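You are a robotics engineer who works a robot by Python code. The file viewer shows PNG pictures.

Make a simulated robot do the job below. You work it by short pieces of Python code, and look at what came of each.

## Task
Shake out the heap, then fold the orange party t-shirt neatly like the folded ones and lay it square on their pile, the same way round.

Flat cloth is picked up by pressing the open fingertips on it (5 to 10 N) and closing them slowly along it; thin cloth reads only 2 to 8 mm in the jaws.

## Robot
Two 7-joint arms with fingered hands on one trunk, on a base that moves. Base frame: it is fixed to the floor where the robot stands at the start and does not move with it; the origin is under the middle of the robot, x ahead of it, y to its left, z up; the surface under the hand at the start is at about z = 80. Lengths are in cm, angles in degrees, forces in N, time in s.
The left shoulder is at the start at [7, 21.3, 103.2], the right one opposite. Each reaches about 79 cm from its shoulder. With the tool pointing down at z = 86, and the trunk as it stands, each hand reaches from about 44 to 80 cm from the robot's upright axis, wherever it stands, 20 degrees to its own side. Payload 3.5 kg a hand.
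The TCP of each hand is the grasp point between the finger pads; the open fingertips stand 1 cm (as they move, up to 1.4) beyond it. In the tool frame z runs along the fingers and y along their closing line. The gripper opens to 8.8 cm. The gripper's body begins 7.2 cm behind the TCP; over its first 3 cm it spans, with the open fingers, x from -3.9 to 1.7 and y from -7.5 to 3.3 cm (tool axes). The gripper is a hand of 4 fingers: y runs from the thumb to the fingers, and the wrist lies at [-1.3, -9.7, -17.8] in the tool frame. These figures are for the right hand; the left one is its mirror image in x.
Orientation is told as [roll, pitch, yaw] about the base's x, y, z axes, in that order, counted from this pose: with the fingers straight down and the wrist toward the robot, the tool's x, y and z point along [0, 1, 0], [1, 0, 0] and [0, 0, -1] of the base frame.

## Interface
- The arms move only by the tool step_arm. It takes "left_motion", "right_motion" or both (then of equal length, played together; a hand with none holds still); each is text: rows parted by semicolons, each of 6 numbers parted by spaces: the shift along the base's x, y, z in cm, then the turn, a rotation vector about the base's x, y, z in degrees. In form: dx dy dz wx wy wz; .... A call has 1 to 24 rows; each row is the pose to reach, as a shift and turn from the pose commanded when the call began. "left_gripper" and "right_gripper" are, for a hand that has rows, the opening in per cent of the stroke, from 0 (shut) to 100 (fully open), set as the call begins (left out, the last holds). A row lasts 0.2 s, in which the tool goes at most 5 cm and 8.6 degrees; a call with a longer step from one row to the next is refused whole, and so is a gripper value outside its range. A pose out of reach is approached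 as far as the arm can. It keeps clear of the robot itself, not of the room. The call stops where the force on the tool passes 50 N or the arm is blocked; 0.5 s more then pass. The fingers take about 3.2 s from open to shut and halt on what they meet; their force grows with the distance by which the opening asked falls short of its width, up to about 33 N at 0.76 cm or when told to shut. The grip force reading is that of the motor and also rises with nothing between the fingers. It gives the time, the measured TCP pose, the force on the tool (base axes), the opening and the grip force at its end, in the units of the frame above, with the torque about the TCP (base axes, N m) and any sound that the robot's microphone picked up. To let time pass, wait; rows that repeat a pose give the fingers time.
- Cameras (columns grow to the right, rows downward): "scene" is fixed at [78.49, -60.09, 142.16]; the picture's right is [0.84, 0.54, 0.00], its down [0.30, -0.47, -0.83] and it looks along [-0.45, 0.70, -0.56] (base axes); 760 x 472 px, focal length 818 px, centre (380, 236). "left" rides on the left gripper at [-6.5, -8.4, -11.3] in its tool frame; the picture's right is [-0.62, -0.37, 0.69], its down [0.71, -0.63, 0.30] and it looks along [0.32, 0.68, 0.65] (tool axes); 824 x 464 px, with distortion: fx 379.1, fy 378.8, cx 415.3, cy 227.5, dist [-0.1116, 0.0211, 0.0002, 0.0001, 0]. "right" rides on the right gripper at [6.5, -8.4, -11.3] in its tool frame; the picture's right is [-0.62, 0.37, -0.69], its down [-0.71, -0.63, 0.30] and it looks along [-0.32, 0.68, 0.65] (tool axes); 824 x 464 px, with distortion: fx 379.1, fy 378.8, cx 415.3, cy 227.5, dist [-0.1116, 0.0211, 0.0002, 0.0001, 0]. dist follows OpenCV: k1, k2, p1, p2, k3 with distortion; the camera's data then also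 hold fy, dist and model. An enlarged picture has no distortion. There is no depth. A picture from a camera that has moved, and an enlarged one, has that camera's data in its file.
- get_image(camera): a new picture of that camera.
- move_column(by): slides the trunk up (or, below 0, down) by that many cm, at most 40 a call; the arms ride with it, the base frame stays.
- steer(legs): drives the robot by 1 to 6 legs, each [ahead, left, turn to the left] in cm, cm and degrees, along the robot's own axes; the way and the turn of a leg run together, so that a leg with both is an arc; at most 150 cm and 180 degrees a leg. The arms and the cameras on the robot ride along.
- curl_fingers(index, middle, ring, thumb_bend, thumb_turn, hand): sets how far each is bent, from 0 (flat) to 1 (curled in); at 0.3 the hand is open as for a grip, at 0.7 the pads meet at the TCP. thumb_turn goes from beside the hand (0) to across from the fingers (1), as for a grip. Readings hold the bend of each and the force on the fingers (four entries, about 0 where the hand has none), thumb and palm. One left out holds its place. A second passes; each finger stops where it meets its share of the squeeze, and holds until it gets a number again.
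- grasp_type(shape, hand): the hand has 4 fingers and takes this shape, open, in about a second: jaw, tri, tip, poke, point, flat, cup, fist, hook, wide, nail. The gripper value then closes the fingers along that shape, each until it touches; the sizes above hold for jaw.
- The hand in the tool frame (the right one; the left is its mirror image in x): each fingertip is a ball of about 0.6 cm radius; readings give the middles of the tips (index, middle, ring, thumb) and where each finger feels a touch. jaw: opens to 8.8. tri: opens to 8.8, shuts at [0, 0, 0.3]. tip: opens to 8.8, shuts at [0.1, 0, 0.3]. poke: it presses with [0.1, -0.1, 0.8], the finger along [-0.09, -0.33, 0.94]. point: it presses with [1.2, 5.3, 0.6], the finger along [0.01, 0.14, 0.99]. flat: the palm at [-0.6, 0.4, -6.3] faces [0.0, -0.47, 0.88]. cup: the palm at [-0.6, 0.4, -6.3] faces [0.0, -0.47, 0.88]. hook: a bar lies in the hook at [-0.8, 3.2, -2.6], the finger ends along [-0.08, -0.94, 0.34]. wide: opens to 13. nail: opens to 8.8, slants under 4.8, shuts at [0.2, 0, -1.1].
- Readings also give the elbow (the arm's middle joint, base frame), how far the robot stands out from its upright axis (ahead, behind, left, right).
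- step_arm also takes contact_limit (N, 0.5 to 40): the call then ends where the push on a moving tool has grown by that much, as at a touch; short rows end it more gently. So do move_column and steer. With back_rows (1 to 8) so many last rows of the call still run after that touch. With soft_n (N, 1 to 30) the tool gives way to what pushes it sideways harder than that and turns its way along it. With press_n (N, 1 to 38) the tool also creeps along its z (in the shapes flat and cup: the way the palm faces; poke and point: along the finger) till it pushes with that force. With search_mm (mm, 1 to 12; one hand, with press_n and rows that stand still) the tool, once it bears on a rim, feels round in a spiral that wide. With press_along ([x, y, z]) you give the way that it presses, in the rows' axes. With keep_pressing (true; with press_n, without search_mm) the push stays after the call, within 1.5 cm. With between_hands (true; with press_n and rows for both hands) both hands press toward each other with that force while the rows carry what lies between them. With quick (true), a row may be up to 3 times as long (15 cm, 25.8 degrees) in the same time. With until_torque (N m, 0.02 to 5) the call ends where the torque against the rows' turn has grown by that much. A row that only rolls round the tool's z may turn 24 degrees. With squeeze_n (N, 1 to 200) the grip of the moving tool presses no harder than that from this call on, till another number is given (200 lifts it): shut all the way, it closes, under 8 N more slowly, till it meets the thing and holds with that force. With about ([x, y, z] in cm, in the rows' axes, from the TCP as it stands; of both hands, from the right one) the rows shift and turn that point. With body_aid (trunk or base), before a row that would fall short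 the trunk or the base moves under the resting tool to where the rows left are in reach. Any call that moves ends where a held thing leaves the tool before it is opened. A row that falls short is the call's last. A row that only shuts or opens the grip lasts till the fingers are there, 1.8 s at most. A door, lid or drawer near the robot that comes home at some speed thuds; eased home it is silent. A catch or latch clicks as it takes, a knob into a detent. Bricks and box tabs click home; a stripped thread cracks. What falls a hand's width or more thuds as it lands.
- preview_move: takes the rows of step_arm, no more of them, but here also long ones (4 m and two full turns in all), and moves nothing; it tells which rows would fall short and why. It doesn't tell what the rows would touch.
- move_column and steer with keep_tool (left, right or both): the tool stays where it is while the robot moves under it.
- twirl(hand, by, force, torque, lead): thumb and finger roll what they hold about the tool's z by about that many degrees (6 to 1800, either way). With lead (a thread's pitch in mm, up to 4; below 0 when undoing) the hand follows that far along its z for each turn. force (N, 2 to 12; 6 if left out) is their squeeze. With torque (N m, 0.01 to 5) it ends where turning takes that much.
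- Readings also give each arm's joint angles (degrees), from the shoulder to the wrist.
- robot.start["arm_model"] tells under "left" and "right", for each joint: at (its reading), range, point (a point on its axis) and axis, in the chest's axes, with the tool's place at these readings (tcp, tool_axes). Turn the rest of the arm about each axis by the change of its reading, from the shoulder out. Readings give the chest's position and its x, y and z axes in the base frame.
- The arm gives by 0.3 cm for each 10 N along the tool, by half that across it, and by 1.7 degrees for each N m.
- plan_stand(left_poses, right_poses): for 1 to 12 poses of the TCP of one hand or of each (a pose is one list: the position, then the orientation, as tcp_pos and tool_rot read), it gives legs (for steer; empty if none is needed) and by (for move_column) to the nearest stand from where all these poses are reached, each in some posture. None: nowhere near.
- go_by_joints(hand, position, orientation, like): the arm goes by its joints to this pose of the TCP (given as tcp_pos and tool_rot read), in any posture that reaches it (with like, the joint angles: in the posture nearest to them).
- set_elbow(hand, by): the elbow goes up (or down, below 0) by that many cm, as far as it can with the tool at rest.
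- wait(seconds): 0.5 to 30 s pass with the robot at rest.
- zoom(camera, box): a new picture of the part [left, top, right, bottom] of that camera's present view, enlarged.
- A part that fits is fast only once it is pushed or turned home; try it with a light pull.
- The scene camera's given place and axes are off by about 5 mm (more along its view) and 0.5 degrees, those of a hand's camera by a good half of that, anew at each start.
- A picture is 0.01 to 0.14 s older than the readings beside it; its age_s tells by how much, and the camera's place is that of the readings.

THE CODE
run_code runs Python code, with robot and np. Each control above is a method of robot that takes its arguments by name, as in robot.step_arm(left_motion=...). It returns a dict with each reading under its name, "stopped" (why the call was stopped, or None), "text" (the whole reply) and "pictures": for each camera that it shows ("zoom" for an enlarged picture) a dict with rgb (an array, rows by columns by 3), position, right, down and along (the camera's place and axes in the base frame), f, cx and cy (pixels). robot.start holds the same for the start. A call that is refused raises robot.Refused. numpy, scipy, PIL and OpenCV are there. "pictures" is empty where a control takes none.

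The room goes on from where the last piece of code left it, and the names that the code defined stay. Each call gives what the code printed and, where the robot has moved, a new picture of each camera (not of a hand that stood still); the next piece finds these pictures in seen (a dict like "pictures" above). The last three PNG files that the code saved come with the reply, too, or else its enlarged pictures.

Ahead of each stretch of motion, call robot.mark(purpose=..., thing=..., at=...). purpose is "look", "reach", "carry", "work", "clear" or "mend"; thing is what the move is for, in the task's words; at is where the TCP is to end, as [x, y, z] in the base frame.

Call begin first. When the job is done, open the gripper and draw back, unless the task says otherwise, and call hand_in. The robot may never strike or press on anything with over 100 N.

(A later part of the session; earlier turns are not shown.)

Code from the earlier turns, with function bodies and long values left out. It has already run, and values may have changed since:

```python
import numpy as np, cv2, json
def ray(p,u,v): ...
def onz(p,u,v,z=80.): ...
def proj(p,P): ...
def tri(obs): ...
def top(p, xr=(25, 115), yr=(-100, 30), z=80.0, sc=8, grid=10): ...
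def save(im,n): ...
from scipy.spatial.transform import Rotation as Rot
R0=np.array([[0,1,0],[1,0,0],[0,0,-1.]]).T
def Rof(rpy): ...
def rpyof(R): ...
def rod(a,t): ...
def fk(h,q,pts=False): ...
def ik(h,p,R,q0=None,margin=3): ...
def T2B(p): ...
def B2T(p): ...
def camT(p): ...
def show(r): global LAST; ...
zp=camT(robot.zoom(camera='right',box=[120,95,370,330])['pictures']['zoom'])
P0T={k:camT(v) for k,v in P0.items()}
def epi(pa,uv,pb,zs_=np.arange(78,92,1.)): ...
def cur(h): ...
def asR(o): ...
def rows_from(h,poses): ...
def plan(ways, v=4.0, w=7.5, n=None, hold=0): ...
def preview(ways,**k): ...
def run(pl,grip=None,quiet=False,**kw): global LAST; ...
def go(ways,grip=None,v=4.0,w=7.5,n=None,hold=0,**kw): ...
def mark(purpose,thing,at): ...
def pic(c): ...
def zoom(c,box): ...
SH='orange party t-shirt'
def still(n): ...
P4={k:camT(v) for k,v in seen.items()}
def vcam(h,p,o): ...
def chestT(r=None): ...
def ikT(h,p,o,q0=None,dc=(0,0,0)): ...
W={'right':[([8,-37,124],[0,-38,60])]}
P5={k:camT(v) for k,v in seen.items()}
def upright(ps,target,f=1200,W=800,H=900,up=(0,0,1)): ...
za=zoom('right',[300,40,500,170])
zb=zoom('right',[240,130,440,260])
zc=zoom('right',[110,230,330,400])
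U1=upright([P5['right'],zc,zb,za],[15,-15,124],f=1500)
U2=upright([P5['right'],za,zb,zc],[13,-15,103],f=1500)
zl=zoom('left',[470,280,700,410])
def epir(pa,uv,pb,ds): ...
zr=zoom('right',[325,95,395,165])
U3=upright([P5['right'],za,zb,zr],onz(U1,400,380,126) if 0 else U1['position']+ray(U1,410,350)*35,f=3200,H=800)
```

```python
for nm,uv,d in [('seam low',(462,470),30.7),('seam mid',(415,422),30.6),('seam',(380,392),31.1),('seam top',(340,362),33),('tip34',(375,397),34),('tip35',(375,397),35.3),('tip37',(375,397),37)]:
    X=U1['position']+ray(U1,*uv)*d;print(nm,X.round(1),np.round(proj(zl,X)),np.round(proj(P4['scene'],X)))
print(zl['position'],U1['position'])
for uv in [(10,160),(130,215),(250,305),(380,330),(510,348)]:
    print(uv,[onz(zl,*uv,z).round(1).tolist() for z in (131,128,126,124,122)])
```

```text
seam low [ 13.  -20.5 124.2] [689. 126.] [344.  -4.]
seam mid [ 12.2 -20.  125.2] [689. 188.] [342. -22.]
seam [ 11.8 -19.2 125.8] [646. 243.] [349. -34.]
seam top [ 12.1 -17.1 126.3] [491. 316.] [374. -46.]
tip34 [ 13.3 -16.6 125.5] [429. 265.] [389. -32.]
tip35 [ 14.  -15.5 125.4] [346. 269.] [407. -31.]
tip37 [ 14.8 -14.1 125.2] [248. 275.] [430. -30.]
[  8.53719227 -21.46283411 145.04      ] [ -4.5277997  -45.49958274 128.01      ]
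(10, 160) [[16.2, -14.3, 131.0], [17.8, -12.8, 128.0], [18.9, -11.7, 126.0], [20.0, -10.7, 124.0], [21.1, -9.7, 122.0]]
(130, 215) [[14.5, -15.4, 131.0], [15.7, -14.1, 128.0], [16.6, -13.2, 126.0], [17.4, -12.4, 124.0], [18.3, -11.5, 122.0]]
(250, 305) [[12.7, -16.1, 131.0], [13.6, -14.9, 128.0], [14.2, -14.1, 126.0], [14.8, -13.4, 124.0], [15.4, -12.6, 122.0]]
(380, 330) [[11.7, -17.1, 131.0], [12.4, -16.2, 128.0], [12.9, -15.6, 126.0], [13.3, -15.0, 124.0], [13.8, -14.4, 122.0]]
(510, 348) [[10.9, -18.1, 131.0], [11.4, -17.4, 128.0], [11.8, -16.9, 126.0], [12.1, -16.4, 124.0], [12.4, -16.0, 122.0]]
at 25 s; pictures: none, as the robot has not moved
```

```python
def Rw(*seq,base=None):
    # world-axis turns applied in order to the default pose, e.g. Rw(('z',-180),('y',-50))
    R=R0.copy() if base is None else base.copy()
    for a,t in seq: R=Rot.from_euler(a,t,degrees=True).as_matrix()@R
    return R
def simpath(h,poses,dc=(0,0,0),q0=None,every=3):
    q=np.array(LAST[h+'_joint angles'] if q0 is None else q0,float);worst=0
    for i,(p,R) in enumerate(poses):
        q,e1,e2=ikT(h,p,R,q,dc);worst=max(worst,e1,e2/3)
        if every and (i%every==0 or i==len(poses)-1 or e1>.5): print('  ',i,np.round(p,0),q.round(0),round(e1,1),round(e2,1))
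    return q,worst
for tilt in (40,55,70):
    W={'left':[([22,-14,138],Rw(('z',-30),('y',-25))),([28,-14,138],Rw(('z',-90),('y',-tilt*0.9))),([36,-14,136],Rw(('z',-170),('y',-tilt))),([40,-14,127],Rw(('z',-170),('y',-tilt))),([25,-14,100],Rw(('z',-170),('y',-tilt))),([2,-14,83],Rw(('z',-170),('y',-tilt)))]}
    pl=plan(W);print(tilt,len(pl['left']));simpath('left',pl['left'],every=6)
```

```text
40 48
   0 [ 17. -15. 134.] [151.  10.  62.  81.  68. -26. -22.] 0.0 0.0
   6 [ 22. -14. 138.] [151.  24.  60.  90.  44. -10. -51.] 0.0 0.0
   12 [ 26. -14. 138.] [145.  20.  53.  71.  27. -36. -90.] 0.0 0.0
   18 [ 30. -14. 138.] [ 128.   -1.   35.   20.    5.  -83. -112.] 0.0 0.0
   19 [ 31. -14. 138.] [ 124.   -4.   33.   11.   -0.  -89. -113.] 0.7 1.3
   20 [ 31. -14. 138.] [ 124.   -4.   31.   11.   -0.  -91. -118.] 1.5 2.7
   21 [ 32. -14. 138.] [ 124.   -5.   29.   11.   -0.  -92. -124.] 2.2 4.0
   22 [ 32. -14. 137.] [ 124.   -6.   27.   11.   -0.  -94. -129.] 2.9 5.3
   23 [ 33. -14. 137.] [ 124.   -7.   24.   11.   -0.  -94. -135.] 3.5 6.5
   24 [ 34. -14. 137.] [ 123.   -8.   21.   11.   -0.  -95. -141.] 4.1 7.6
   25 [ 34. -14. 137.] [ 123.   -9.   18.   11.   -0.  -96. -147.] 4.7 8.7
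   26 [ 35. -14. 136.] [ 123.  -10.   15.   11.   -0.  -96. -153.] 5.2 9.7
   27 [ 36. -14. 136.] [ 122.  -11.   12.   11.   -0.  -95. -158.] 5.7 10.6
   28 [ 38. -14. 133.] [ 119.  -11.   11.   11.   -0.  -92. -158.] 6.0 11.1
   29 [ 40. -14. 129.] [ 115.  -11.   10.   11.   -0.  -88. -159.] 6.0 11.2
   30 [ 40. -14. 126.] [ 112.  -11.   10.   11.   -0.  -86. -159.] 5.5 10.3
   31 [ 39. -14. 122.] [ 110.  -11.    9.   11.   -0.  -85. -159.] 4.7 8.7
   32 [ 38. -14. 119.] [ 107.  -12.    9.   11.   -0.  -84. -159.] 3.6 6.7
   33 [ 37. -14. 116.] [ 105.  -12.    8.   11.   -0.  -84. -159.] 2.4 4.4
   34 [ 35. -14. 113.] [ 102.  -13.    8.   11.   -0.  -84. -158.] 1.0 1.9
   36 [ 30. -14. 106.] [ 114.  -12.   10.   47.   -0.  -62. -157.] 0.0 0.0
   42 [ 16. -14.  92.] [ 117.  -14.   13.   92.    1.  -19. -155.] 0.0 0.0
   47 [  2. -14.  83.] [ 108.  -20.   15.  112.    4.   10. -149.] 0.0 0.0
55 48
   0 [ 17. -15. 134.] [151.  10.  62.  81.  68. -26. -22.] 0.0 0.0
   6 [ 22. -14. 138.] [151.  24.  60.  91.  44.  -9. -51.] 0.0 0.0
   12 [ 26. -14. 138.] [147.  25.  53.  83.  25. -21. -92.] 0.0 0.0
   18 [ 30. -14. 138.] [ 142.   11.   41.   58.   14.  -51. -123.] 0.0 0.0
   24 [ 33. -14. 137.] [ 124.   -9.   19.   11.   -0.  -87. -142.] 0.9 1.7
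   25 [ 34. -14. 137.] [ 124.  -10.   16.   11.   -0.  -87. -148.] 1.5 2.8
   26 [ 35. -14. 136.] [ 123.  -11.   12.   11.   -0.  -87. -153.] 2.0 3.7
   27 [ 36. -14. 136.] [ 123.  -12.    9.   11.   -0.  -87. -158.] 2.5 4.7
   28 [ 38. -14. 134.] [ 120.  -12.    8.   11.   -0.  -84. -159.] 2.8 5.2
   29 [ 39. -14. 130.] [ 116.  -12.    8.   11.   -0.  -79. -159.] 2.9 5.4
   30 [ 40. -14. 126.] [ 113.  -12.    7.   11.   -0.  -77. -160.] 2.6 4.7
   31 [ 40. -14. 123.] [ 110.  -13.    6.   11.   -0.  -76. -159.] 1.8 3.2
   32 [ 38. -14. 120.] [ 107.  -13.    6.   11.   -0.  -75. -159.] 0.7 1.3
   36 [ 31. -14. 107.] [ 124.  -13.    9.   69.   -0.  -35. -157.] 0.0 0.0
   42 [ 16. -14.  92.] [ 119.  -18.   12.  103.    3.    4. -152.] 0.0 0.0
   47 [  2. -14.  83.] [ 103.  -20.   21.  117.   20.   33. -143.] 0.0 0.0
70 49
   0 [ 17. -15. 134.] [151.  10.  62.  81.  68. -26. -22.] 0.0 0.0
   6 [ 22. -14. 138.] [151.  24.  60.  92.  44.  -8. -50.] 0.0 0.0
   12 [ 26. -14. 138.] [149.  27.  53.  92.  25.  -7. -90.] 0.0 0.0
   18 [ 29. -14. 138.] [ 147.   21.   45.   80.   13.  -24. -125.] 0.0 0.0
   24 [ 33. -14. 137.] [ 143.    0.   28.   54.   11.  -51. -150.] 0.0 0.0
   30 [ 39. -14. 130.] [ 119.  -14.    7.   20.    4.  -65. -163.] 0.0 0.0
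   36 [ 33. -14. 110.] [ 128.  -13.   12.   77.    5.  -16. -160.] 0.0 0.0
   42 [ 19. -14.  94.] [ 119.  -19.   15.  105.   11.   21. -150.] 0.0 0.0
   48 [  2. -14.  83.] [  90.  -20.   26.  115.   48.   53. -129.] 0.0 0.0
at 25 s; pictures: none, as the robot has not moved
```

```python
W={'left':[([22,-14,137],Rw(('z',-30),('y',-25))),([27,-13,138],Rw(('z',-90),('y',-58))),([31,-11,138],Rw(('z',-168),('y',-68)))],
   'right':[([7,-41,128],[0,-25,45]),([6,-44,133],[0,-10,25]),([6,-45,136],[0,0,15])]}
pl=plan(W);print(len(pl['left']));simpath('left',pl['left'],every=6);simpath('right',pl['right'],every=9);preview(W)
```

```text
29
   0 [ 17. -15. 134.] [151.  10.  62.  81.  68. -26. -21.] 0.0 0.0
   6 [ 22. -14. 137.] [150.  25.  60.  93.  44.  -7. -50.] 0.0 0.0
   12 [ 25. -13. 138.] [149.  28.  54.  91.  25. -11. -91.] 0.0 0.0
   18 [ 28. -13. 138.] [ 148.   22.   44.   79.   16.  -30. -125.] 0.0 0.0
   24 [ 30. -12. 138.] [ 149.    3.   28.   61.   13.  -53. -152.] 0.0 0.0
   28 [ 31. -11. 138.] [ 148.   -6.   16.   55.    9.  -60. -166.] 0.0 0.0
   0 [  8. -37. 124.] [163.  19. -31. 126. -72. -15. -63.] 0.0 0.0
   7 [  7. -42. 129.] [167.  -7. -51. 125. -81. -14. -39.] 0.7 0.3
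   8 [  7. -42. 129.] [167.  -9. -52. 124. -81. -14. -36.] 0.9 0.5
   9 [  7. -42. 130.] [167. -11. -53. 123. -81. -15. -32.] 1.2 0.7
   10 [  6. -43. 131.] [167. -13. -54. 122. -81. -15. -29.] 1.3 0.8
   11 [  6. -43. 131.] [167. -15. -56. 121. -81. -16. -26.] 1.4 0.9
   12 [  6. -43. 132.] [167. -16. -57. 120. -81. -17. -23.] 1.4 1.0
   13 [  6. -44. 132.] [167. -18. -58. 119. -81. -18. -20.] 1.4 1.0
   14 [  6. -44. 132.] [167. -20. -59. 118. -81. -18. -17.] 1.3 1.0
   15 [  6. -44. 133.] [167. -20. -60. 116. -81. -20. -15.] 1.3 0.7
   16 [  6. -44. 133.] [167. -20. -60. 115. -81. -21. -12.] 1.3 1.0
   17 [  6. -44. 133.] [167. -20. -60. 113. -81. -22. -10.] 1.4 1.2
   18 [  6. -44. 134.] [167. -20. -60. 112. -81. -23.  -8.] 1.4 1.3
   19 [  6. -44. 134.] [167. -20. -60. 111. -81. -24.  -6.] 1.4 1.4
   20 [  6. -45. 134.] [167. -20. -60. 109. -81. -25.  -5.] 1.4 1.5
   21 [  6. -45. 135.] [167. -20. -60. 108. -81. -26.  -3.] 1.4 1.6
   22 [  6. -45. 135.] [167. -20. -60. 107. -81. -27.  -1.] 1.4 1.6
   23 [  6. -45. 135.] [167. -20. -60. 106. -81. -28.   1.] 1.4 1.7
   24 [  6. -45. 135.] [167. -20. -60. 104. -81. -29.   2.] 1.3 1.8
   25 [  6. -45. 136.] [167. -20. -60. 103. -81. -31.   4.] 1.3 1.8
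   26 [  6. -45. 136.] [167. -20. -60. 102. -81. -32.   6.] 1.3 1.9
   27 [  6. -45. 136.] [167. -20. -59. 101. -81. -33.   7.] 1.3 2.0
   28 [  6. -45. 136.] [167. -20. -59. 100. -81. -33.   8.] 1.2 2.0
29 rows: right hand would fall short: row 13, 14, 15, 16, 17, 18, 19, 20, 21, 22, 23, 24 (row 13: the arm would meet the robot's body; short by 0.4 cm and 2.0 degrees; another posture of the arm reaches the last pose; with body_aid the robot looks for a place from which the rows are in reach)
left fingertips at the last pose, as now bent (base frame): [[66.1, -9.4, 136.9], [66.2, -10.8, 137.8], [65.7, -11.9, 138.5], [66.5, -9.5, 138.4]]
right fingertips at the last pose, as now bent (base frame): [[35.9, -34.8, 135.6], [35.9, -36.2, 135.7], [35.9, -37.6, 136.0], [28.9, -35.1, 135.8]]
at 25 s; pictures: scene
```

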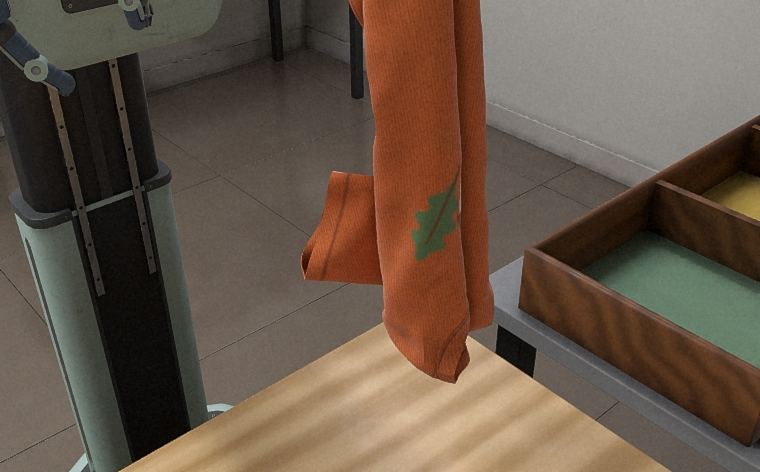

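```python
HM=np.zeros((464,824),np.uint8)
cv2.fillPoly(HM,[np.array([(400,235),(470,185),(540,170),(640,210),(824,270),(824,464),(590,464),(560,370),(440,420),(320,450),(305,410),(410,350),(440,290)])],1)
def cover(h,p,o,xr=(-10,70),yr=(-70,20),z=80,st=4):
    c=vcam(h,p,o);out=[]
    for x in np.arange(xr[1],xr[0]-1,-st*1.5):
        ys=np.arange(yr[1],yr[0]-1,-st/2*1.5);u,v=proj(c,np.c_[np.full_like(ys,x),ys,np.full_like(ys,z)])
        ok=(u>=0)&(u<823)&(v>=0)&(v<463);uu=np.clip(u,0,823).astype(int);uu=uu if h=='right' else 823-uu
        hid=HM[np.clip(v,0,463).astype(int),uu]>0
        out.append(f'{x:5.0f} '+''.join('.' if not a else ('h' if b else '#') for a,b in zip(ok,hid)))
    return out
cands=[([14,-45,130],[0,-5,40]),([16,-42,130],[0,0,55]),([12,-40,130],[-10,-10,40])]
cs=[cover('right',*c) for c in cands]
for l in zip(*cs): print('  '.join(l))
print('y from 20 step -3')
for c in cands: print(ikT('right',*c))
```

```text
70 ########################hhhhhh#     70 ##########hhhh####hhhhhhh###...     70 ##########################hhhhh
   64 #########################hhhhh#     64 ###########h########hhhhh###...     64 ##########################hhhh#
   58 #########################hhhhh#     58 #####################hhhhh#....     58 ##########################hhhh#
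   52 #########################hhhh##     52 ######################hhhh#....     52 ##########################hhh#.
   46 #########################hhhh#.     46 #######################hhh#....     46 #############################..
   40 ##########################hh#..     40 ##########################.....     40 ############################...
   34 ############################...     34 ##########################.....     34 ###########################....
   28 ###########################....     28 ##########################.....     28 ##########################.....
   22 ##########################.....     22 ##########################.....     22 .########################......
   16 ##########################.....     16 #########################......     16 ...#####################.......
   10 .########################......     10 #########################......     10 ....###################........
    4 ..######################.......      4 .########################......      4 ...............................
   -2 ...............................     -2 ..#################............     -2 ...............................
   -8 ...............................     -8 ....#######....................     -8 ...............................
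y from 20 step -3
(array([166.90322881,   4.73266168, -28.53128635,  97.84255937,
       -53.12934688, -35.46448705, -24.00213447]), np.float64(0.000654295891502958), np.float64(0.0017632588577064783))
(array([159.00497105,   9.6289298 , -17.48462849,  83.5862599 ,
       -54.91763968, -48.05054521, -25.20161424]), np.float64(0.0011369149789717194), np.float64(0.0029329870229493718))
(array([167.        , -20.        , -43.38916553, 113.27633033,
       -69.78633361, -13.85046115, -24.68750195]), np.float64(0.010383160483433723), np.float64(0.024539647598064825))
at 25 s; pictures: none, as the robot has not moved
```

```python
W={'left':[([22,-14,137],Rw(('z',-30),('y',-25))),([27,-13,138],Rw(('z',-90),('y',-58))),([31,-11,138],Rw(('z',-168),('y',-68)))],
   'right':[([10,-41,126],[0,-26,57]),([12,-45,128],[0,-13,54]),([14,-47,130],[0,0,52])]}
preview(W)
mark('work','shake out the heap: turn the hanging t-shirt print toward me',[31,-11,138])
r=go(W)
```

```text
29 rows: every row is in reach
left fingertips at the last pose, as now bent (base frame): [[66.1, -9.4, 136.9], [66.2, -10.8, 137.8], [65.7, -11.9, 138.5], [66.5, -9.5, 138.4]]
right fingertips at the last pose, as now bent (base frame): [[42.1, -36.9, 129.6], [42.9, -38.1, 129.7], [43.7, -39.2, 130.0], [36.7, -41.4, 129.8]]
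t 32.8 stopped None
left T [ 30.92 -11.02 137.92] rot [  26.5   65.2 -150.7] F [2.0, -0.6, 0.3] w 0.0 gf 33.3 ff [0.1, 0.0, 0.0, 0.1, 0.1, 0.0] q [149.4, -6.5, 14.5, 57.0, 6.4, -59.4, -163.3] elb [-11.  -3. 150.]
right T [ 14.02 -47.11 130.04] rot [ 0.2  0.2 51.8] F [0.0, 0.1, -0.1] w 5.71 gf 0.1 ff [0.0, 0.1, 0.1, 0.0, 0.0, 0.0] q [161.3, 10.5, -27.9, 85.5, -61.8, -47.9, -25.3] elb [-17. -48. 153.]
base T [-34.96 -20.6 ] -0.2 chest z 126.21
["left joints allow a turn about the tool's z of: [20.0, -270.0]", "right joints allow a turn about the tool's z of: [60.0, -30.0]"]
at 33 s; pictures: scene, right, left
```

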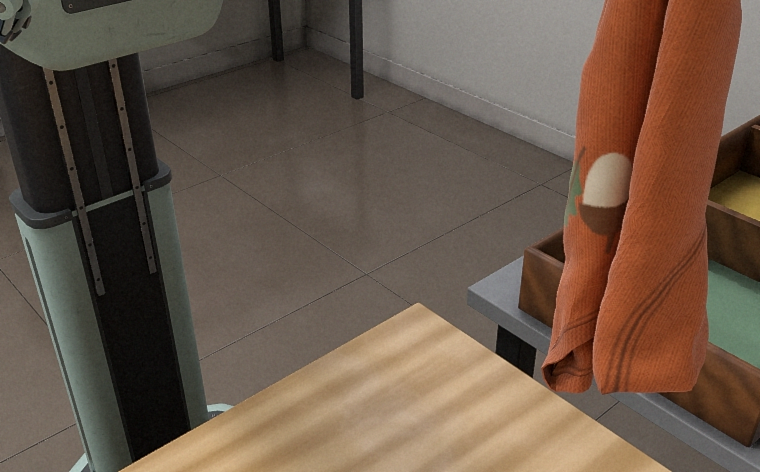

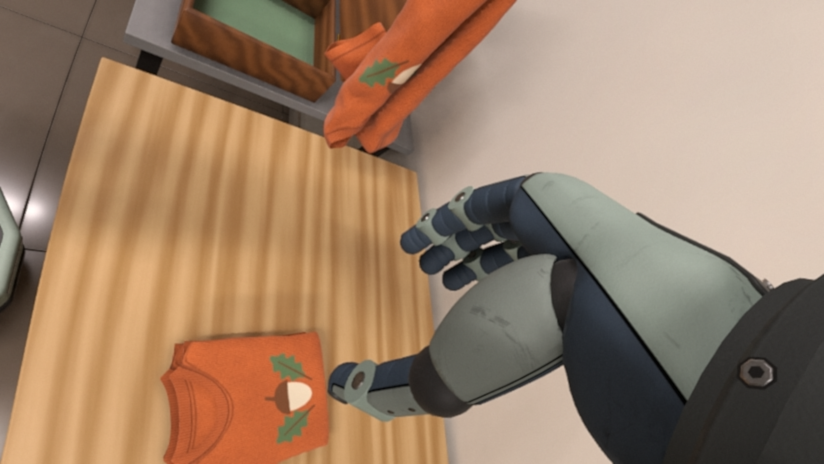

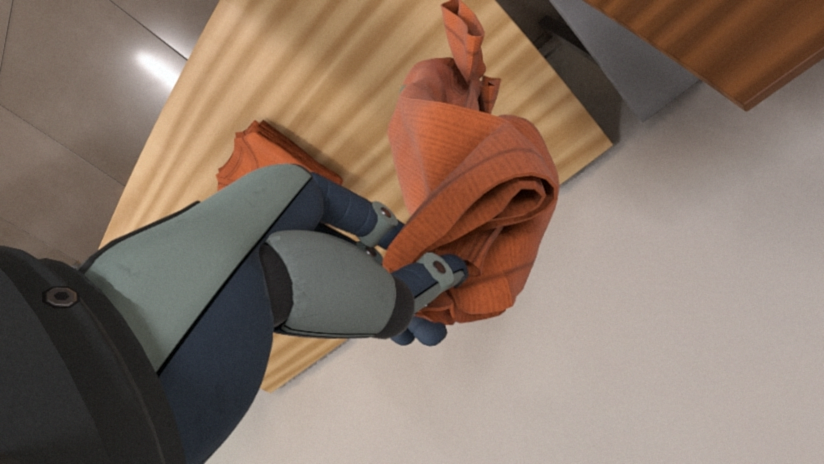

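```python
P6={k:camT(v) for k,v in seen.items()}
print('collar',tri([(P6['scene'],553,390),(P6['right'],333,148)]))
print('shoulder2',tri([(P6['scene'],602,392),(P6['right'],372,152)]))
print('sleeve1 tip',tri([(P6['left'],445,5),(P6['right'],326,55)]),tri([(P6['left'],462,2),(P6['right'],380,23)]))
print('table corner',tri([(P6['right'],102,57),(P6['scene'],418,303)]),tri([(P6['right'],102,57),(P0T['left'],752,428)]))
zp2=zoom('right',[150,320,345,464]);save(zp2['rgb'],'b.png')
save(top(P6['left'],xr=(-60,80),yr=(-150,20),z=80,sc=5),'a.png')
```

```text
collar (array([ 32.09542502, -16.8484089 ,  97.89534004]), [np.float64(0.2923805248376085), np.float64(0.2923805248376125)])
shoulder2 (array([ 36.68235061, -18.00881351, 101.85832859]), [np.float64(0.29983487532527175), np.float64(0.29983487532525543)])
sleeve1 tip (array([ 26.80287236,  -5.13672164, 103.50229805]), [np.float64(0.4234435834382677), np.float64(0.42344358343827104)]) (array([ 28.27029783,  -4.29731218, 112.88670744]), [np.float64(1.9345313378383644), np.float64(1.9345313378383566)])
table corner (array([4.84063653e-02, 1.71756201e-01, 7.80868416e+01]), [np.float64(0.21684304218230102), np.float64(0.21684304218229516)]) (array([-6.08929172e-02, -1.51363185e-01,  7.81581072e+01]), [np.float64(0.10140740644959016), np.float64(0.10140740644959001)])
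at 35 s; pictures: b.png, a.png
```

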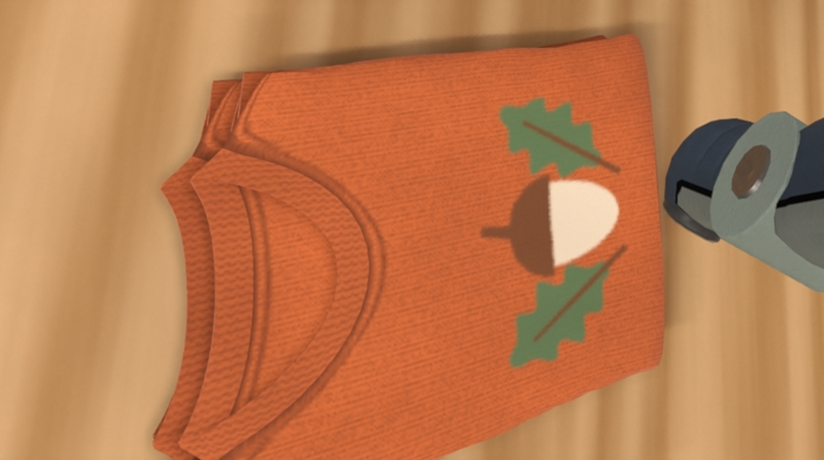

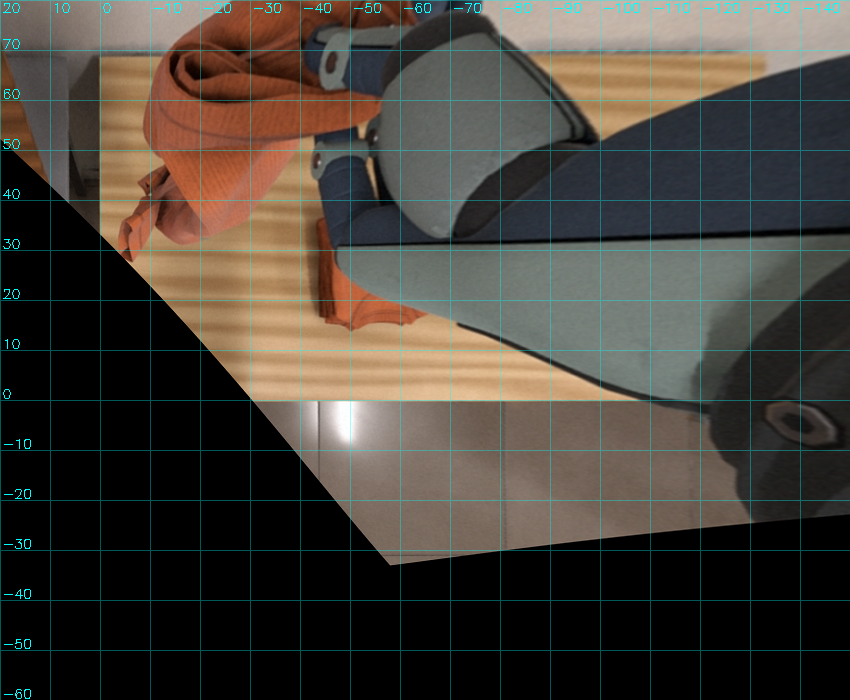

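```python
ZT=78.2
for k,(a,b) in {'stem':((481,204),(481,233)),'stalkL':((523,124),(619,170)),'stalkR':((563,161),(626,246)),'collarL':((278,290),(191,183)),'collarL low':((262,312),(162,188)),'cornerL low':((216,239),(213,81))}.items():
    X,res=tri([(zp,*a),(zp2,*b)]);print(k,X.round(2),np.round(res,2))
dc=np.array([2,-84,0.])
def off(ws,d): return [(np.array(p,float)-d,o) for p,o in ws]
LD=[([33,-80,122],Rw(('z',-130),('y',-45))),([30,-92,111],Rw(('z',-110),('y',-25))),([26,-107,97],Rw(('z',-103),('y',-10),('x',10))),([22,-120,84],Rw(('z',-103),('x',20)))]
pl=plan({'left':off(LD,dc)});print(len(pl['left']));simpath('left',pl['left'],every=3)
```

```text
stem [ 27.58 -52.87  84.76] [0.33 0.33]
stalkL [ 35.2  -50.71  84.8 ] [0.31 0.31]
stalkR [ 35.78 -54.68  84.55] [0.3 0.3]
collarL [ 14.78 -49.06  84.67] [0.45 0.45]
collarL low [ 14.28 -49.22  81.83] [0.36 0.36]
cornerL low [ 15.57 -44.81  82.44] [0.33 0.33]
24
   0 [ 31.  -9. 137.] [ 149.   -3.   14.   59.    6.  -59. -163.] 0.0 0.0
   3 [ 31.   1. 130.] [ 143.   12.   15.   62.    5.  -59. -160.] 0.0 0.0
   6 [ 31.   4. 123.] [ 134.   23.   22.   60.    6.  -61. -153.] 0.0 0.0
   9 [ 30.  -2. 116.] [ 126.   22.   31.   63.   10.  -56. -139.] 0.0 0.0
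   12 [ 27. -10. 109.] [ 117.   17.   39.   66.   14.  -48. -125.] 0.0 0.0
   15 [ 25. -18. 102.] [ 108.    5.   41.   59.   18.  -44. -116.] 0.0 0.0
   18 [ 23. -25.  95.] [  95.  -13.   37.   37.   20.  -51. -108.] 0.0 0.0
   20 [ 22. -30.  90.] [ 88. -20.  27.  30.   8. -51. -93.] 1.5 3.0
   21 [ 21. -32.  88.] [ 86. -20.  33.  33.  16. -46. -99.] 3.0 6.1
   22 [ 20. -35.  85.] [  84.  -20.   39.   35.   22.  -40. -103.] 4.5 9.3
   23 [ 20. -36.  84.] [  82.  -20.   42.   36.   25.  -37. -106.] 5.3 10.9
at 35 s; pictures: none, as the robot has not moved
```

```python
simpath('left',pl['left'][5:],dc=(0,0,-15),every=3)
```

```text
0 [ 31.   4. 125.] [ 127.   10.   21.   11.    0.  -97. -146.] 0.5 1.0
   3 [ 30.   1. 118.] [ 129.   14.   27.   30.    5.  -87. -135.] 0.0 0.0
   6 [ 28.  -8. 111.] [ 130.   15.   38.   51.   15.  -71. -122.] 0.0 0.0
   9 [ 26. -15. 104.] [ 126.    7.   41.   56.   20.  -62. -114.] 0.0 0.0
   12 [ 24. -23.  97.] [ 117.   -5.   43.   50.   23.  -60. -105.] 0.0 0.0
   15 [ 22. -30.  90.] [106. -20.  28.  35.   2. -65. -80.] 0.3 0.6
   16 [ 21. -32.  88.] [106. -20.  34.  40.  12. -59. -86.] 1.6 3.5
   17 [ 20. -35.  85.] [104. -20.  40.  43.  20. -53. -91.] 2.9 6.6
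   18 [ 20. -36.  84.] [102. -20.  42.  44.  23. -50. -94.] 3.6 8.1
at 35 s; pictures: none, as the robot has not moved
```

```python
mark('carry','t-shirt, to the free part of the table',[33,-98,138])
r=robot.steer(legs=[[2,-87.5,0.2]]);show(r)
```

```text
t 40.6 stopped None
left T [ 33.35 -96.92 137.91] rot [  26.5   65.2 -149.8] F [1.9, -0.5, 0.3] w 0.0 gf 33.0 ff [0.0, 0.0, 0.1, 0.0, 0.0, 0.0] q [149.4, -6.5, 14.5, 56.9, 6.4, -59.4, -163.3] elb [ -9. -90. 150.]
right T [  17.11 -133.26  129.98] rot [ 0.2  0.2 52.8] F [0.2, -0.1, -0.1] w 5.71 gf 0.1 ff [0.1, 0.0, 0.0, 0.0, 0.1, 0.0] q [161.3, 10.5, -27.8, 85.5, -61.8, -47.9, -25.2] elb [ -13. -135.  153.]
base T [ -32.78 -107.15] 0.6 chest z 126.18
at 41 s; pictures: scene, right, left
```

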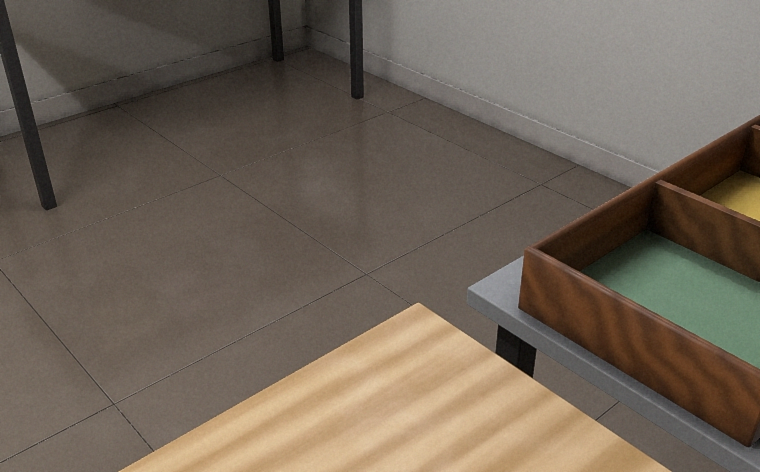

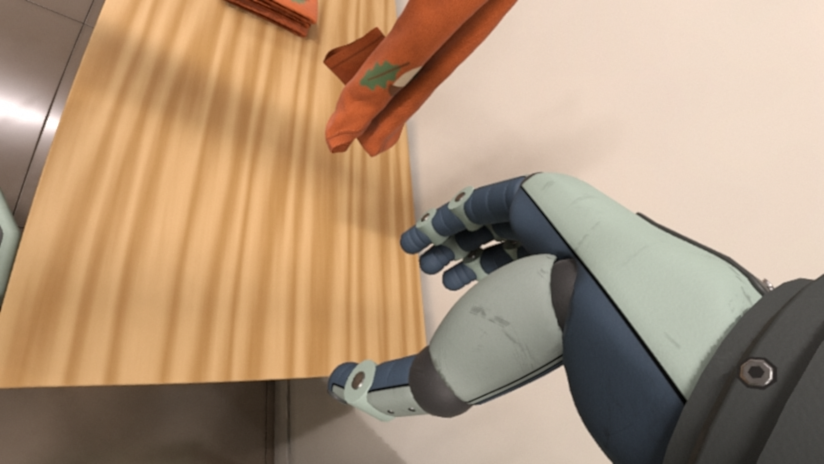

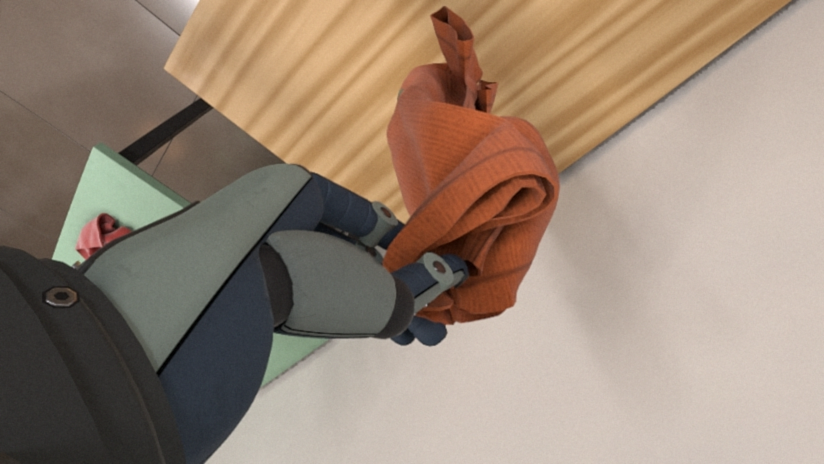

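```python
P7={k:camT(v) for k,v in seen.items()}
mark('work','shake out the heap: draw the t-shirt out on the table, print down',[23,-116,84])
r=robot.move_column(by=-12);show(r)
LD=[([32,-84,125],Rw(('z',-150),('y',-58))),([31,-78,121],Rw(('z',-130),('y',-45))),([29,-89,111],Rw(('z',-110),('y',-25))),([26,-104,97],Rw(('z',-103),('y',-10),('x',10))),([23,-116,84],Rw(('z',-103),('x',15)))]
pl=plan({'left':LD},v=3.5);print(len(pl['left']));simpath('left',pl['left'],every=3);preview({'left':LD},v=3.5)
```

```text
t 43.5 stopped None
left T [ 33.28 -96.84 125.99] rot [  26.5   65.2 -149.8] F [1.9, -0.6, 0.6] w 0.0 gf 33.7 ff [0.0, 0.1, 0.1, 0.0, 0.0, 0.0] q [149.4, -6.5, 14.7, 56.8, 6.8, -59.5, -163.6] elb [ -9. -90. 138.]
right T [  17.05 -133.15  118.03] rot [ 0.2  0.2 52.8] F [0.0, -0.2, 0.1] w 5.71 gf 0.1 ff [0.0, 0.0, 0.1, 0.0, 0.1, 0.0] q [161.3, 10.5, -27.8, 85.5, -61.8, -47.8, -25.3] elb [ -13. -135.  141.]
base T [ -32.78 -107.15] 0.6 chest z 114.2
26
   0 [ 33. -95. 126.] [ 149.   -4.   15.   56.    6.  -61. -164.] 0.0 0.0
   3 [ 32. -86. 125.] [ 147.   10.   15.   54.    5.  -68. -164.] 0.0 0.0
   6 [ 31. -79. 123.] [ 140.   19.   18.   44.    8.  -79. -158.] 0.0 0.0
   9 [ 30. -80. 118.] [ 136.   22.   25.   48.   15.  -79. -148.] 0.0 0.0
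   12 [ 29. -89. 111.] [ 131.   22.   38.   59.   22.  -67. -133.] 0.0 0.0
   15 [ 28. -96. 105.] [ 126.   16.   42.   64.   26.  -58. -125.] 0.0 0.0
   18 [  26. -102.   99.] [ 118.    6.   45.   61.   28.  -54. -116.] 0.0 0.0
   21 [  25. -109.   92.] [ 108.   -6.   45.   50.   29.  -54. -111.] 0.0 0.0
   24 [  23. -115.   85.] [ 95. -20.  25.  31.   1. -63. -82.] 0.1 0.2
   25 [  23. -116.   84.] [ 95. -20.  27.  33.   3. -61. -84.] 0.7 1.4
26 rows: every row is in reach
left fingertips at the last pose, as now bent (base frame): [[27.8, -109.0, 83.2], [30.0, -107.7, 84.6], [30.8, -109.2, 83.8], [27.6, -107.9, 84.1]]
at 44 s; pictures: scene, right, left
```

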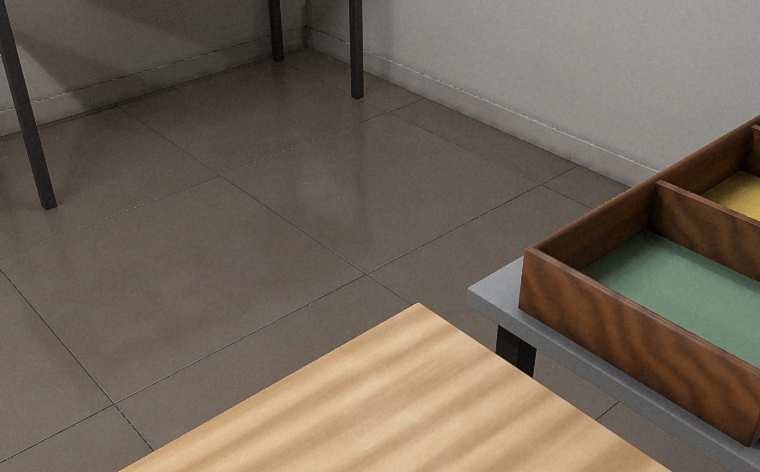

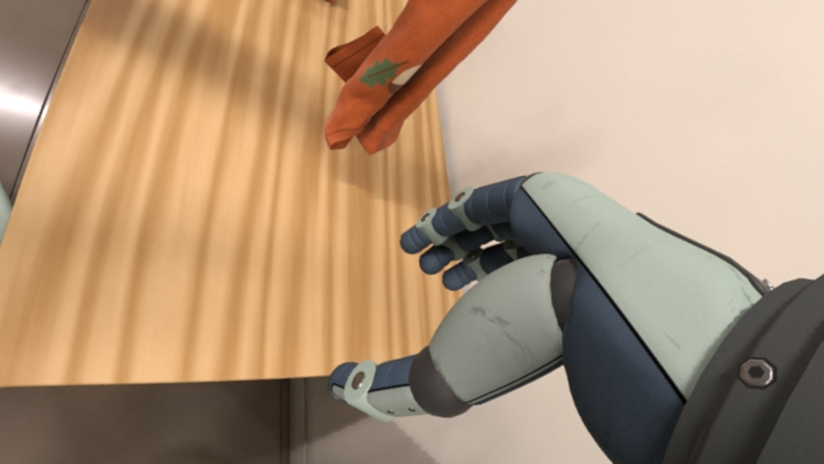

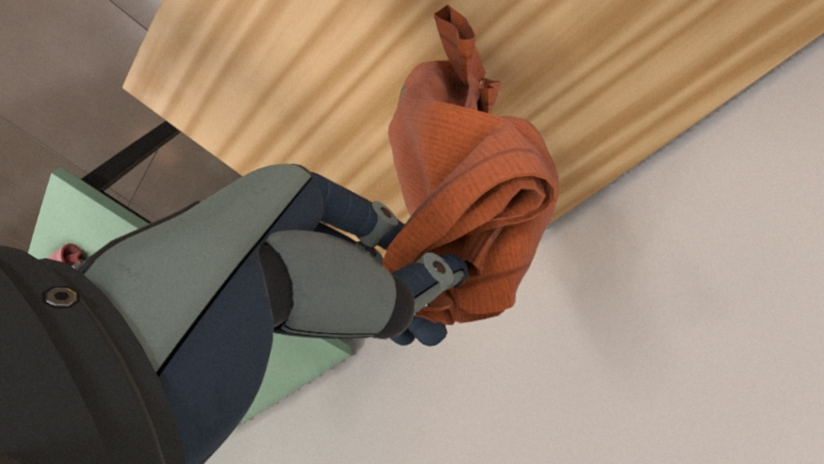

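```python
g=robot.get_image(camera='right');print(g['text'][:600])
print(cur('left')[0],len(pl['left']))
```

```text
taken
[ 33.27718904 -96.84469572 125.99      ] 26
at 44 s; pictures: none, as the robot has not moved
```

```python
r=run(pl)
```

```text
t 51.3 stopped None
left T [  23.11 -116.12   83.95] rot [  -3.3   14.7 -103.7] F [-0.2, -0.6, -0.2] w 0.0 gf 33.0 ff [0.0, 0.0, 0.1, 0.0, 0.1, 0.0] q [88.7, -23.4, 21.0, 19.7, -2.5, -68.3, -78.0] elb [  1. -98. 111.]
right T [  17.06 -133.14  118.06] rot [ 0.2  0.2 52.8] F [0.2, 0.1, 0.0] w 5.71 gf 0.0 ff [0.0, 0.1, 0.0, 0.0, 0.1, 0.0] q [161.3, 10.3, -27.8, 85.5, -61.8, -47.8, -25.2] elb [ -13. -135.  141.]
base T [ -32.78 -107.15] 0.6 chest z 114.18
["left joints allow a turn about the tool's z of: [0.0, -50.0]"]
at 51 s; pictures: scene, left
```

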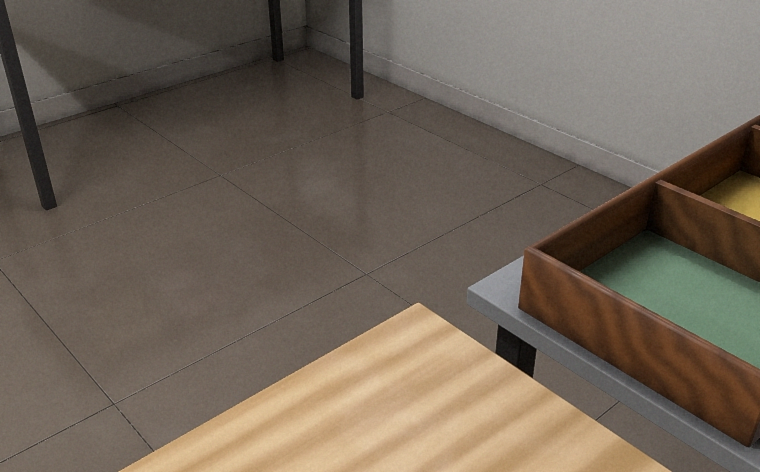

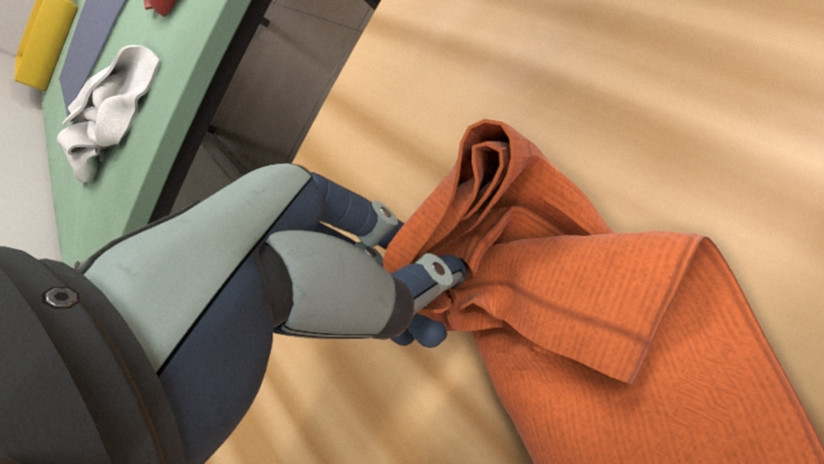

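```python
P8={'left':camT(seen['left']),'right':pic('right')}
save(P8['right']['rgb'],'a.png')
save(top(P8['right'],xr=(-5,65),yr=(-140,-60),z=79.5,sc=12),'b.png')
save(top(P8['left'],xr=(-5,65),yr=(-140,-60),z=80.5,sc=12),'c.png')
```

```text
at 51 s; pictures: a.png, b.png, c.png
```

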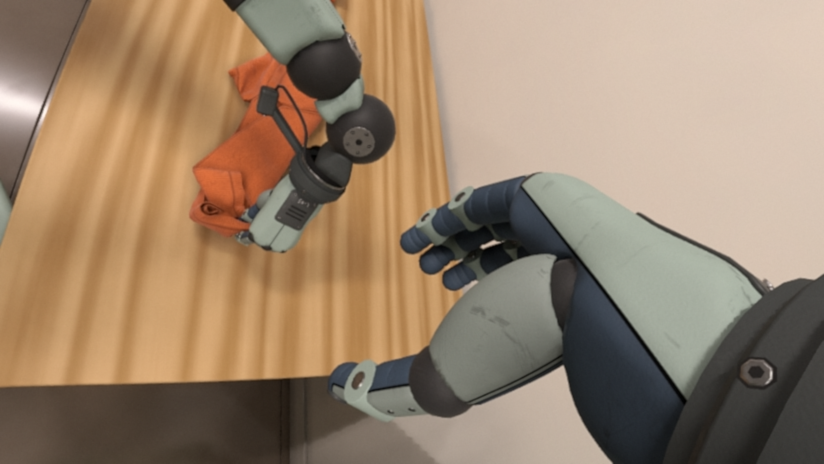

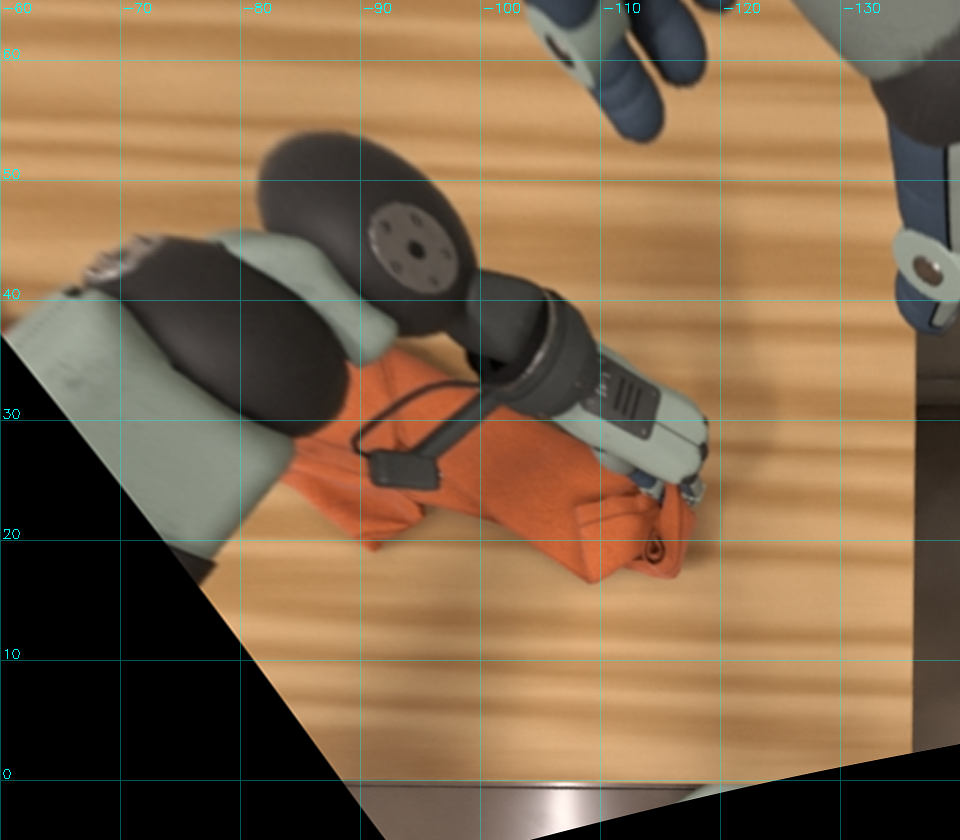

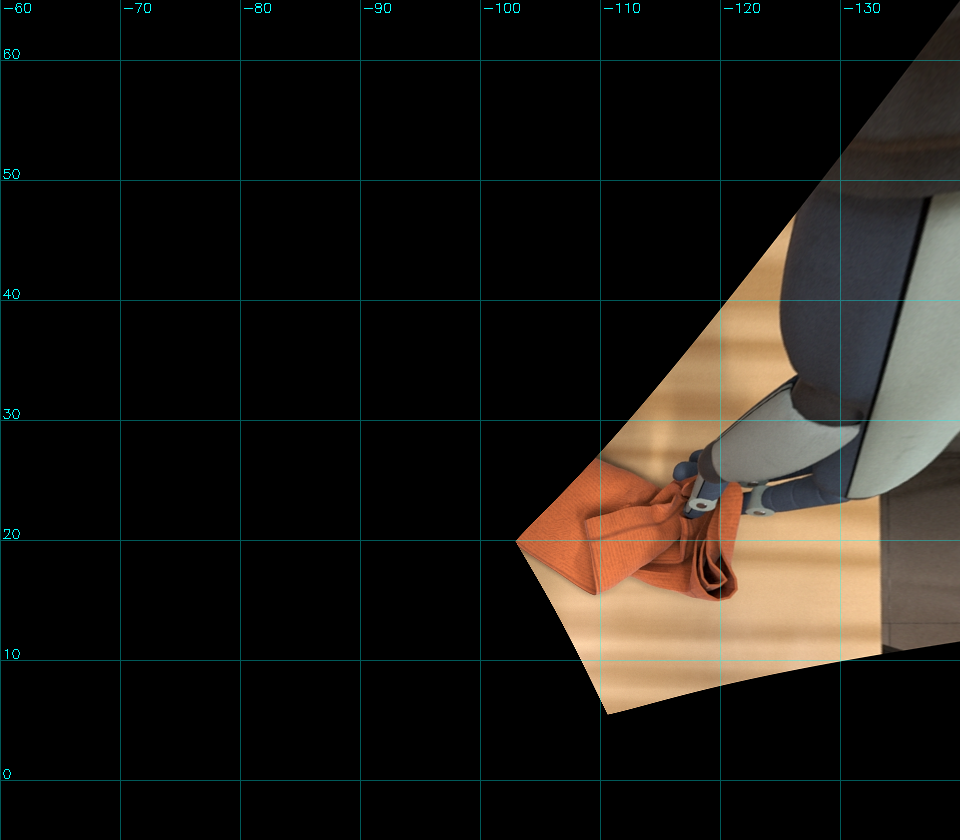

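```python
mark('clear',SH,[14,-84,110])
r=robot.step_arm(left_motion=still(3),left_gripper=65);LAST=r;print(r['left_gripper_width'],r['time'])
W={'left':[([23,-114,93],Rw(('z',-98),('x',10))),([18,-98,106],[0,0,-65]),([13,-84,112],[0,0,-35])]}
preview(W)
r=go(W)
```

```text
5.74 52.8
15 rows: every row is in reach
left fingertips at the last pose, as now bent (base frame): [[29.7, -77.4, 111.7], [30.8, -76.5, 111.7], [32.0, -75.7, 112.0], [25.8, -71.6, 111.7]]
t 56.3 stopped None
left T [ 12.79 -83.8  112.08] rot [ -0.   -0.1 -34.8] F [0.0, -0.5, -0.2] w 5.77 gf 0.1 ff [0.1, 0.1, 0.1, 0.0, 0.0, 0.0] q [170.2, 47.3, 27.7, 115.3, 37.5, -28.9, -55.8] elb [-20. -65. 134.]
right T [  17.1  -133.11  118.02] rot [ 0.2  0.2 52.8] F [0.2, -0.1, -0.1] w 5.71 gf 0.2 ff [0.0, 0.0, 0.0, 0.1, 0.0, 0.0] q [161.1, 10.6, -27.7, 85.1, -61.8, -48.0, -25.1] elb [ -13. -135.  141.]
base T [ -32.78 -107.15] 0.6 chest z 114.17
["left joints allow a turn about the tool's z of: [190.0, -140.0]"]
at 56 s; pictures: scene, left
```

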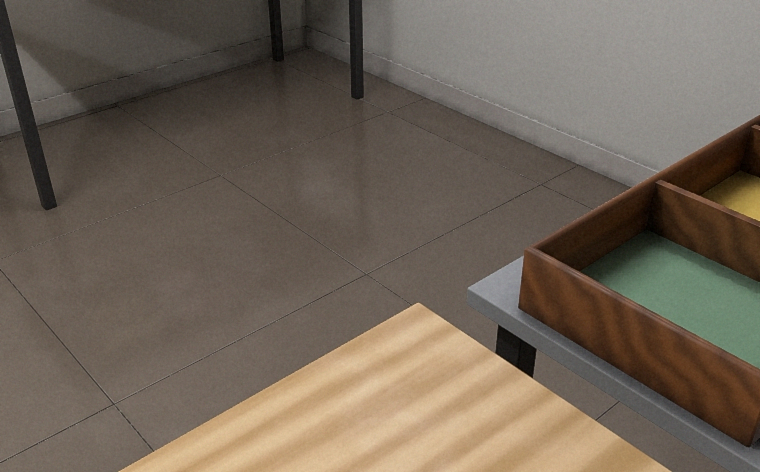

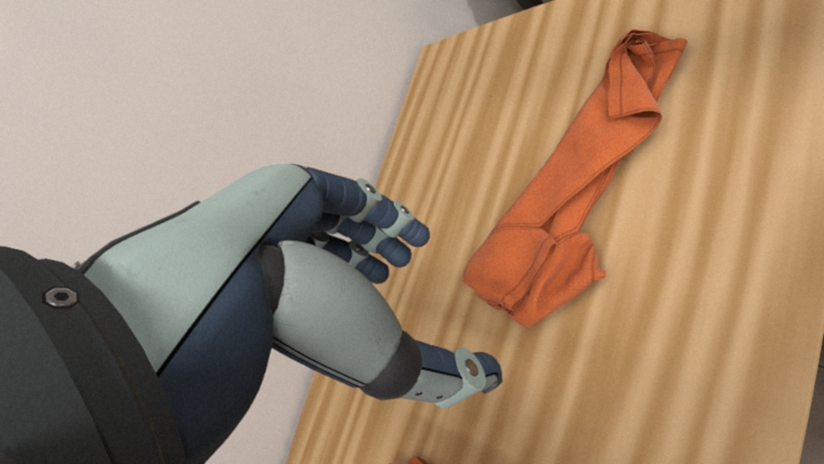

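```python
def zoomT(c,P,box,z=79.5,pad=6):
    # enlarged picture of the table patch box=(x0,x1,y0,y1)
    X,Y=np.meshgrid(np.linspace(box[0],box[1],7),np.linspace(box[2],box[3],7))
    u,v=proj(P,np.stack([X,Y,np.full_like(X,z)],-1));ok=u>-1e3
    b=[max(0,u[ok].min()-pad),max(0,v[ok].min()-pad),min(P['rgb'].shape[1],u[ok].max()+pad),min(P['rgb'].shape[0],v[ok].max()+pad)]
    return zoom(c,b)
def mosaic(ps,xr,yr,z,sc,grid=5):
    H=int((xr[1]-xr[0])*sc);W=int((yr[1]-yr[0])*sc)
    X,Y=np.meshgrid(xr[1]-np.arange(H)/sc,yr[1]-np.arange(W)/sc,indexing='ij');G=np.stack([X,Y,np.full_like(X,z)],-1)
    im=np.zeros((H,W,3),np.uint8)
    for p in ps:
        u,v=proj(p,G);h,w=p['rgb'].shape[:2];ok=(u>=0)&(v>=0)&(u<=w-1)&(v<=h-1)
        t=cv2.remap(np.ascontiguousarray(p['rgb']),u.astype(np.float32),v.astype(np.float32),cv2.INTER_CUBIC,borderMode=cv2.BORDER_REPLICATE);im[ok]=t[ok]
    if grid:
        ov=im.copy()
        for x in range(int(np.ceil(xr[0]/grid))*grid,int(xr[1])+1,grid):
            r_=int(round((xr[1]-x)*sc));cv2.line(ov,(0,r_),(W,r_),(0,255,255),1)
            for I in(im,ov): cv2.putText(I,str(x),(2,r_-2),0,0.45,(0,255,255),1)
        for y in range(int(np.ceil(yr[0]/grid))*grid,int(yr[1])+1,grid):
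            c=int(round((yr[1]-y)*sc));cv2.line(ov,(c,0),(c,H),(0,255,255),1)
            for I in(im,ov): cv2.putText(I,str(y),(c+2,12),0,0.45,(0,255,255),1)
        im=cv2.addWeighted(im,0.72,ov,0.28,0)
    return im
P9={'left':camT(seen['left']),'right':pic('right')}
ZL=[P9['left']]+[zoomT('left',P9['left'],b) for b in[(18,44,-100,-76),(12,32,-122,-100)]]
ZR=[P9['right']]+[zoomT('right',P9['right'],b) for b in[(18,44,-100,-76),(12,32,-122,-100)]]
save(mosaic(ZL,(8,48),(-125,-73),80,20),'a.png');save(mosaic(ZR,(8,48),(-125,-73),80,20),'b.png');save(ZR[2]['rgb'],'c.png')
```

```text
at 56 s; pictures: a.png, b.png, c.png
```

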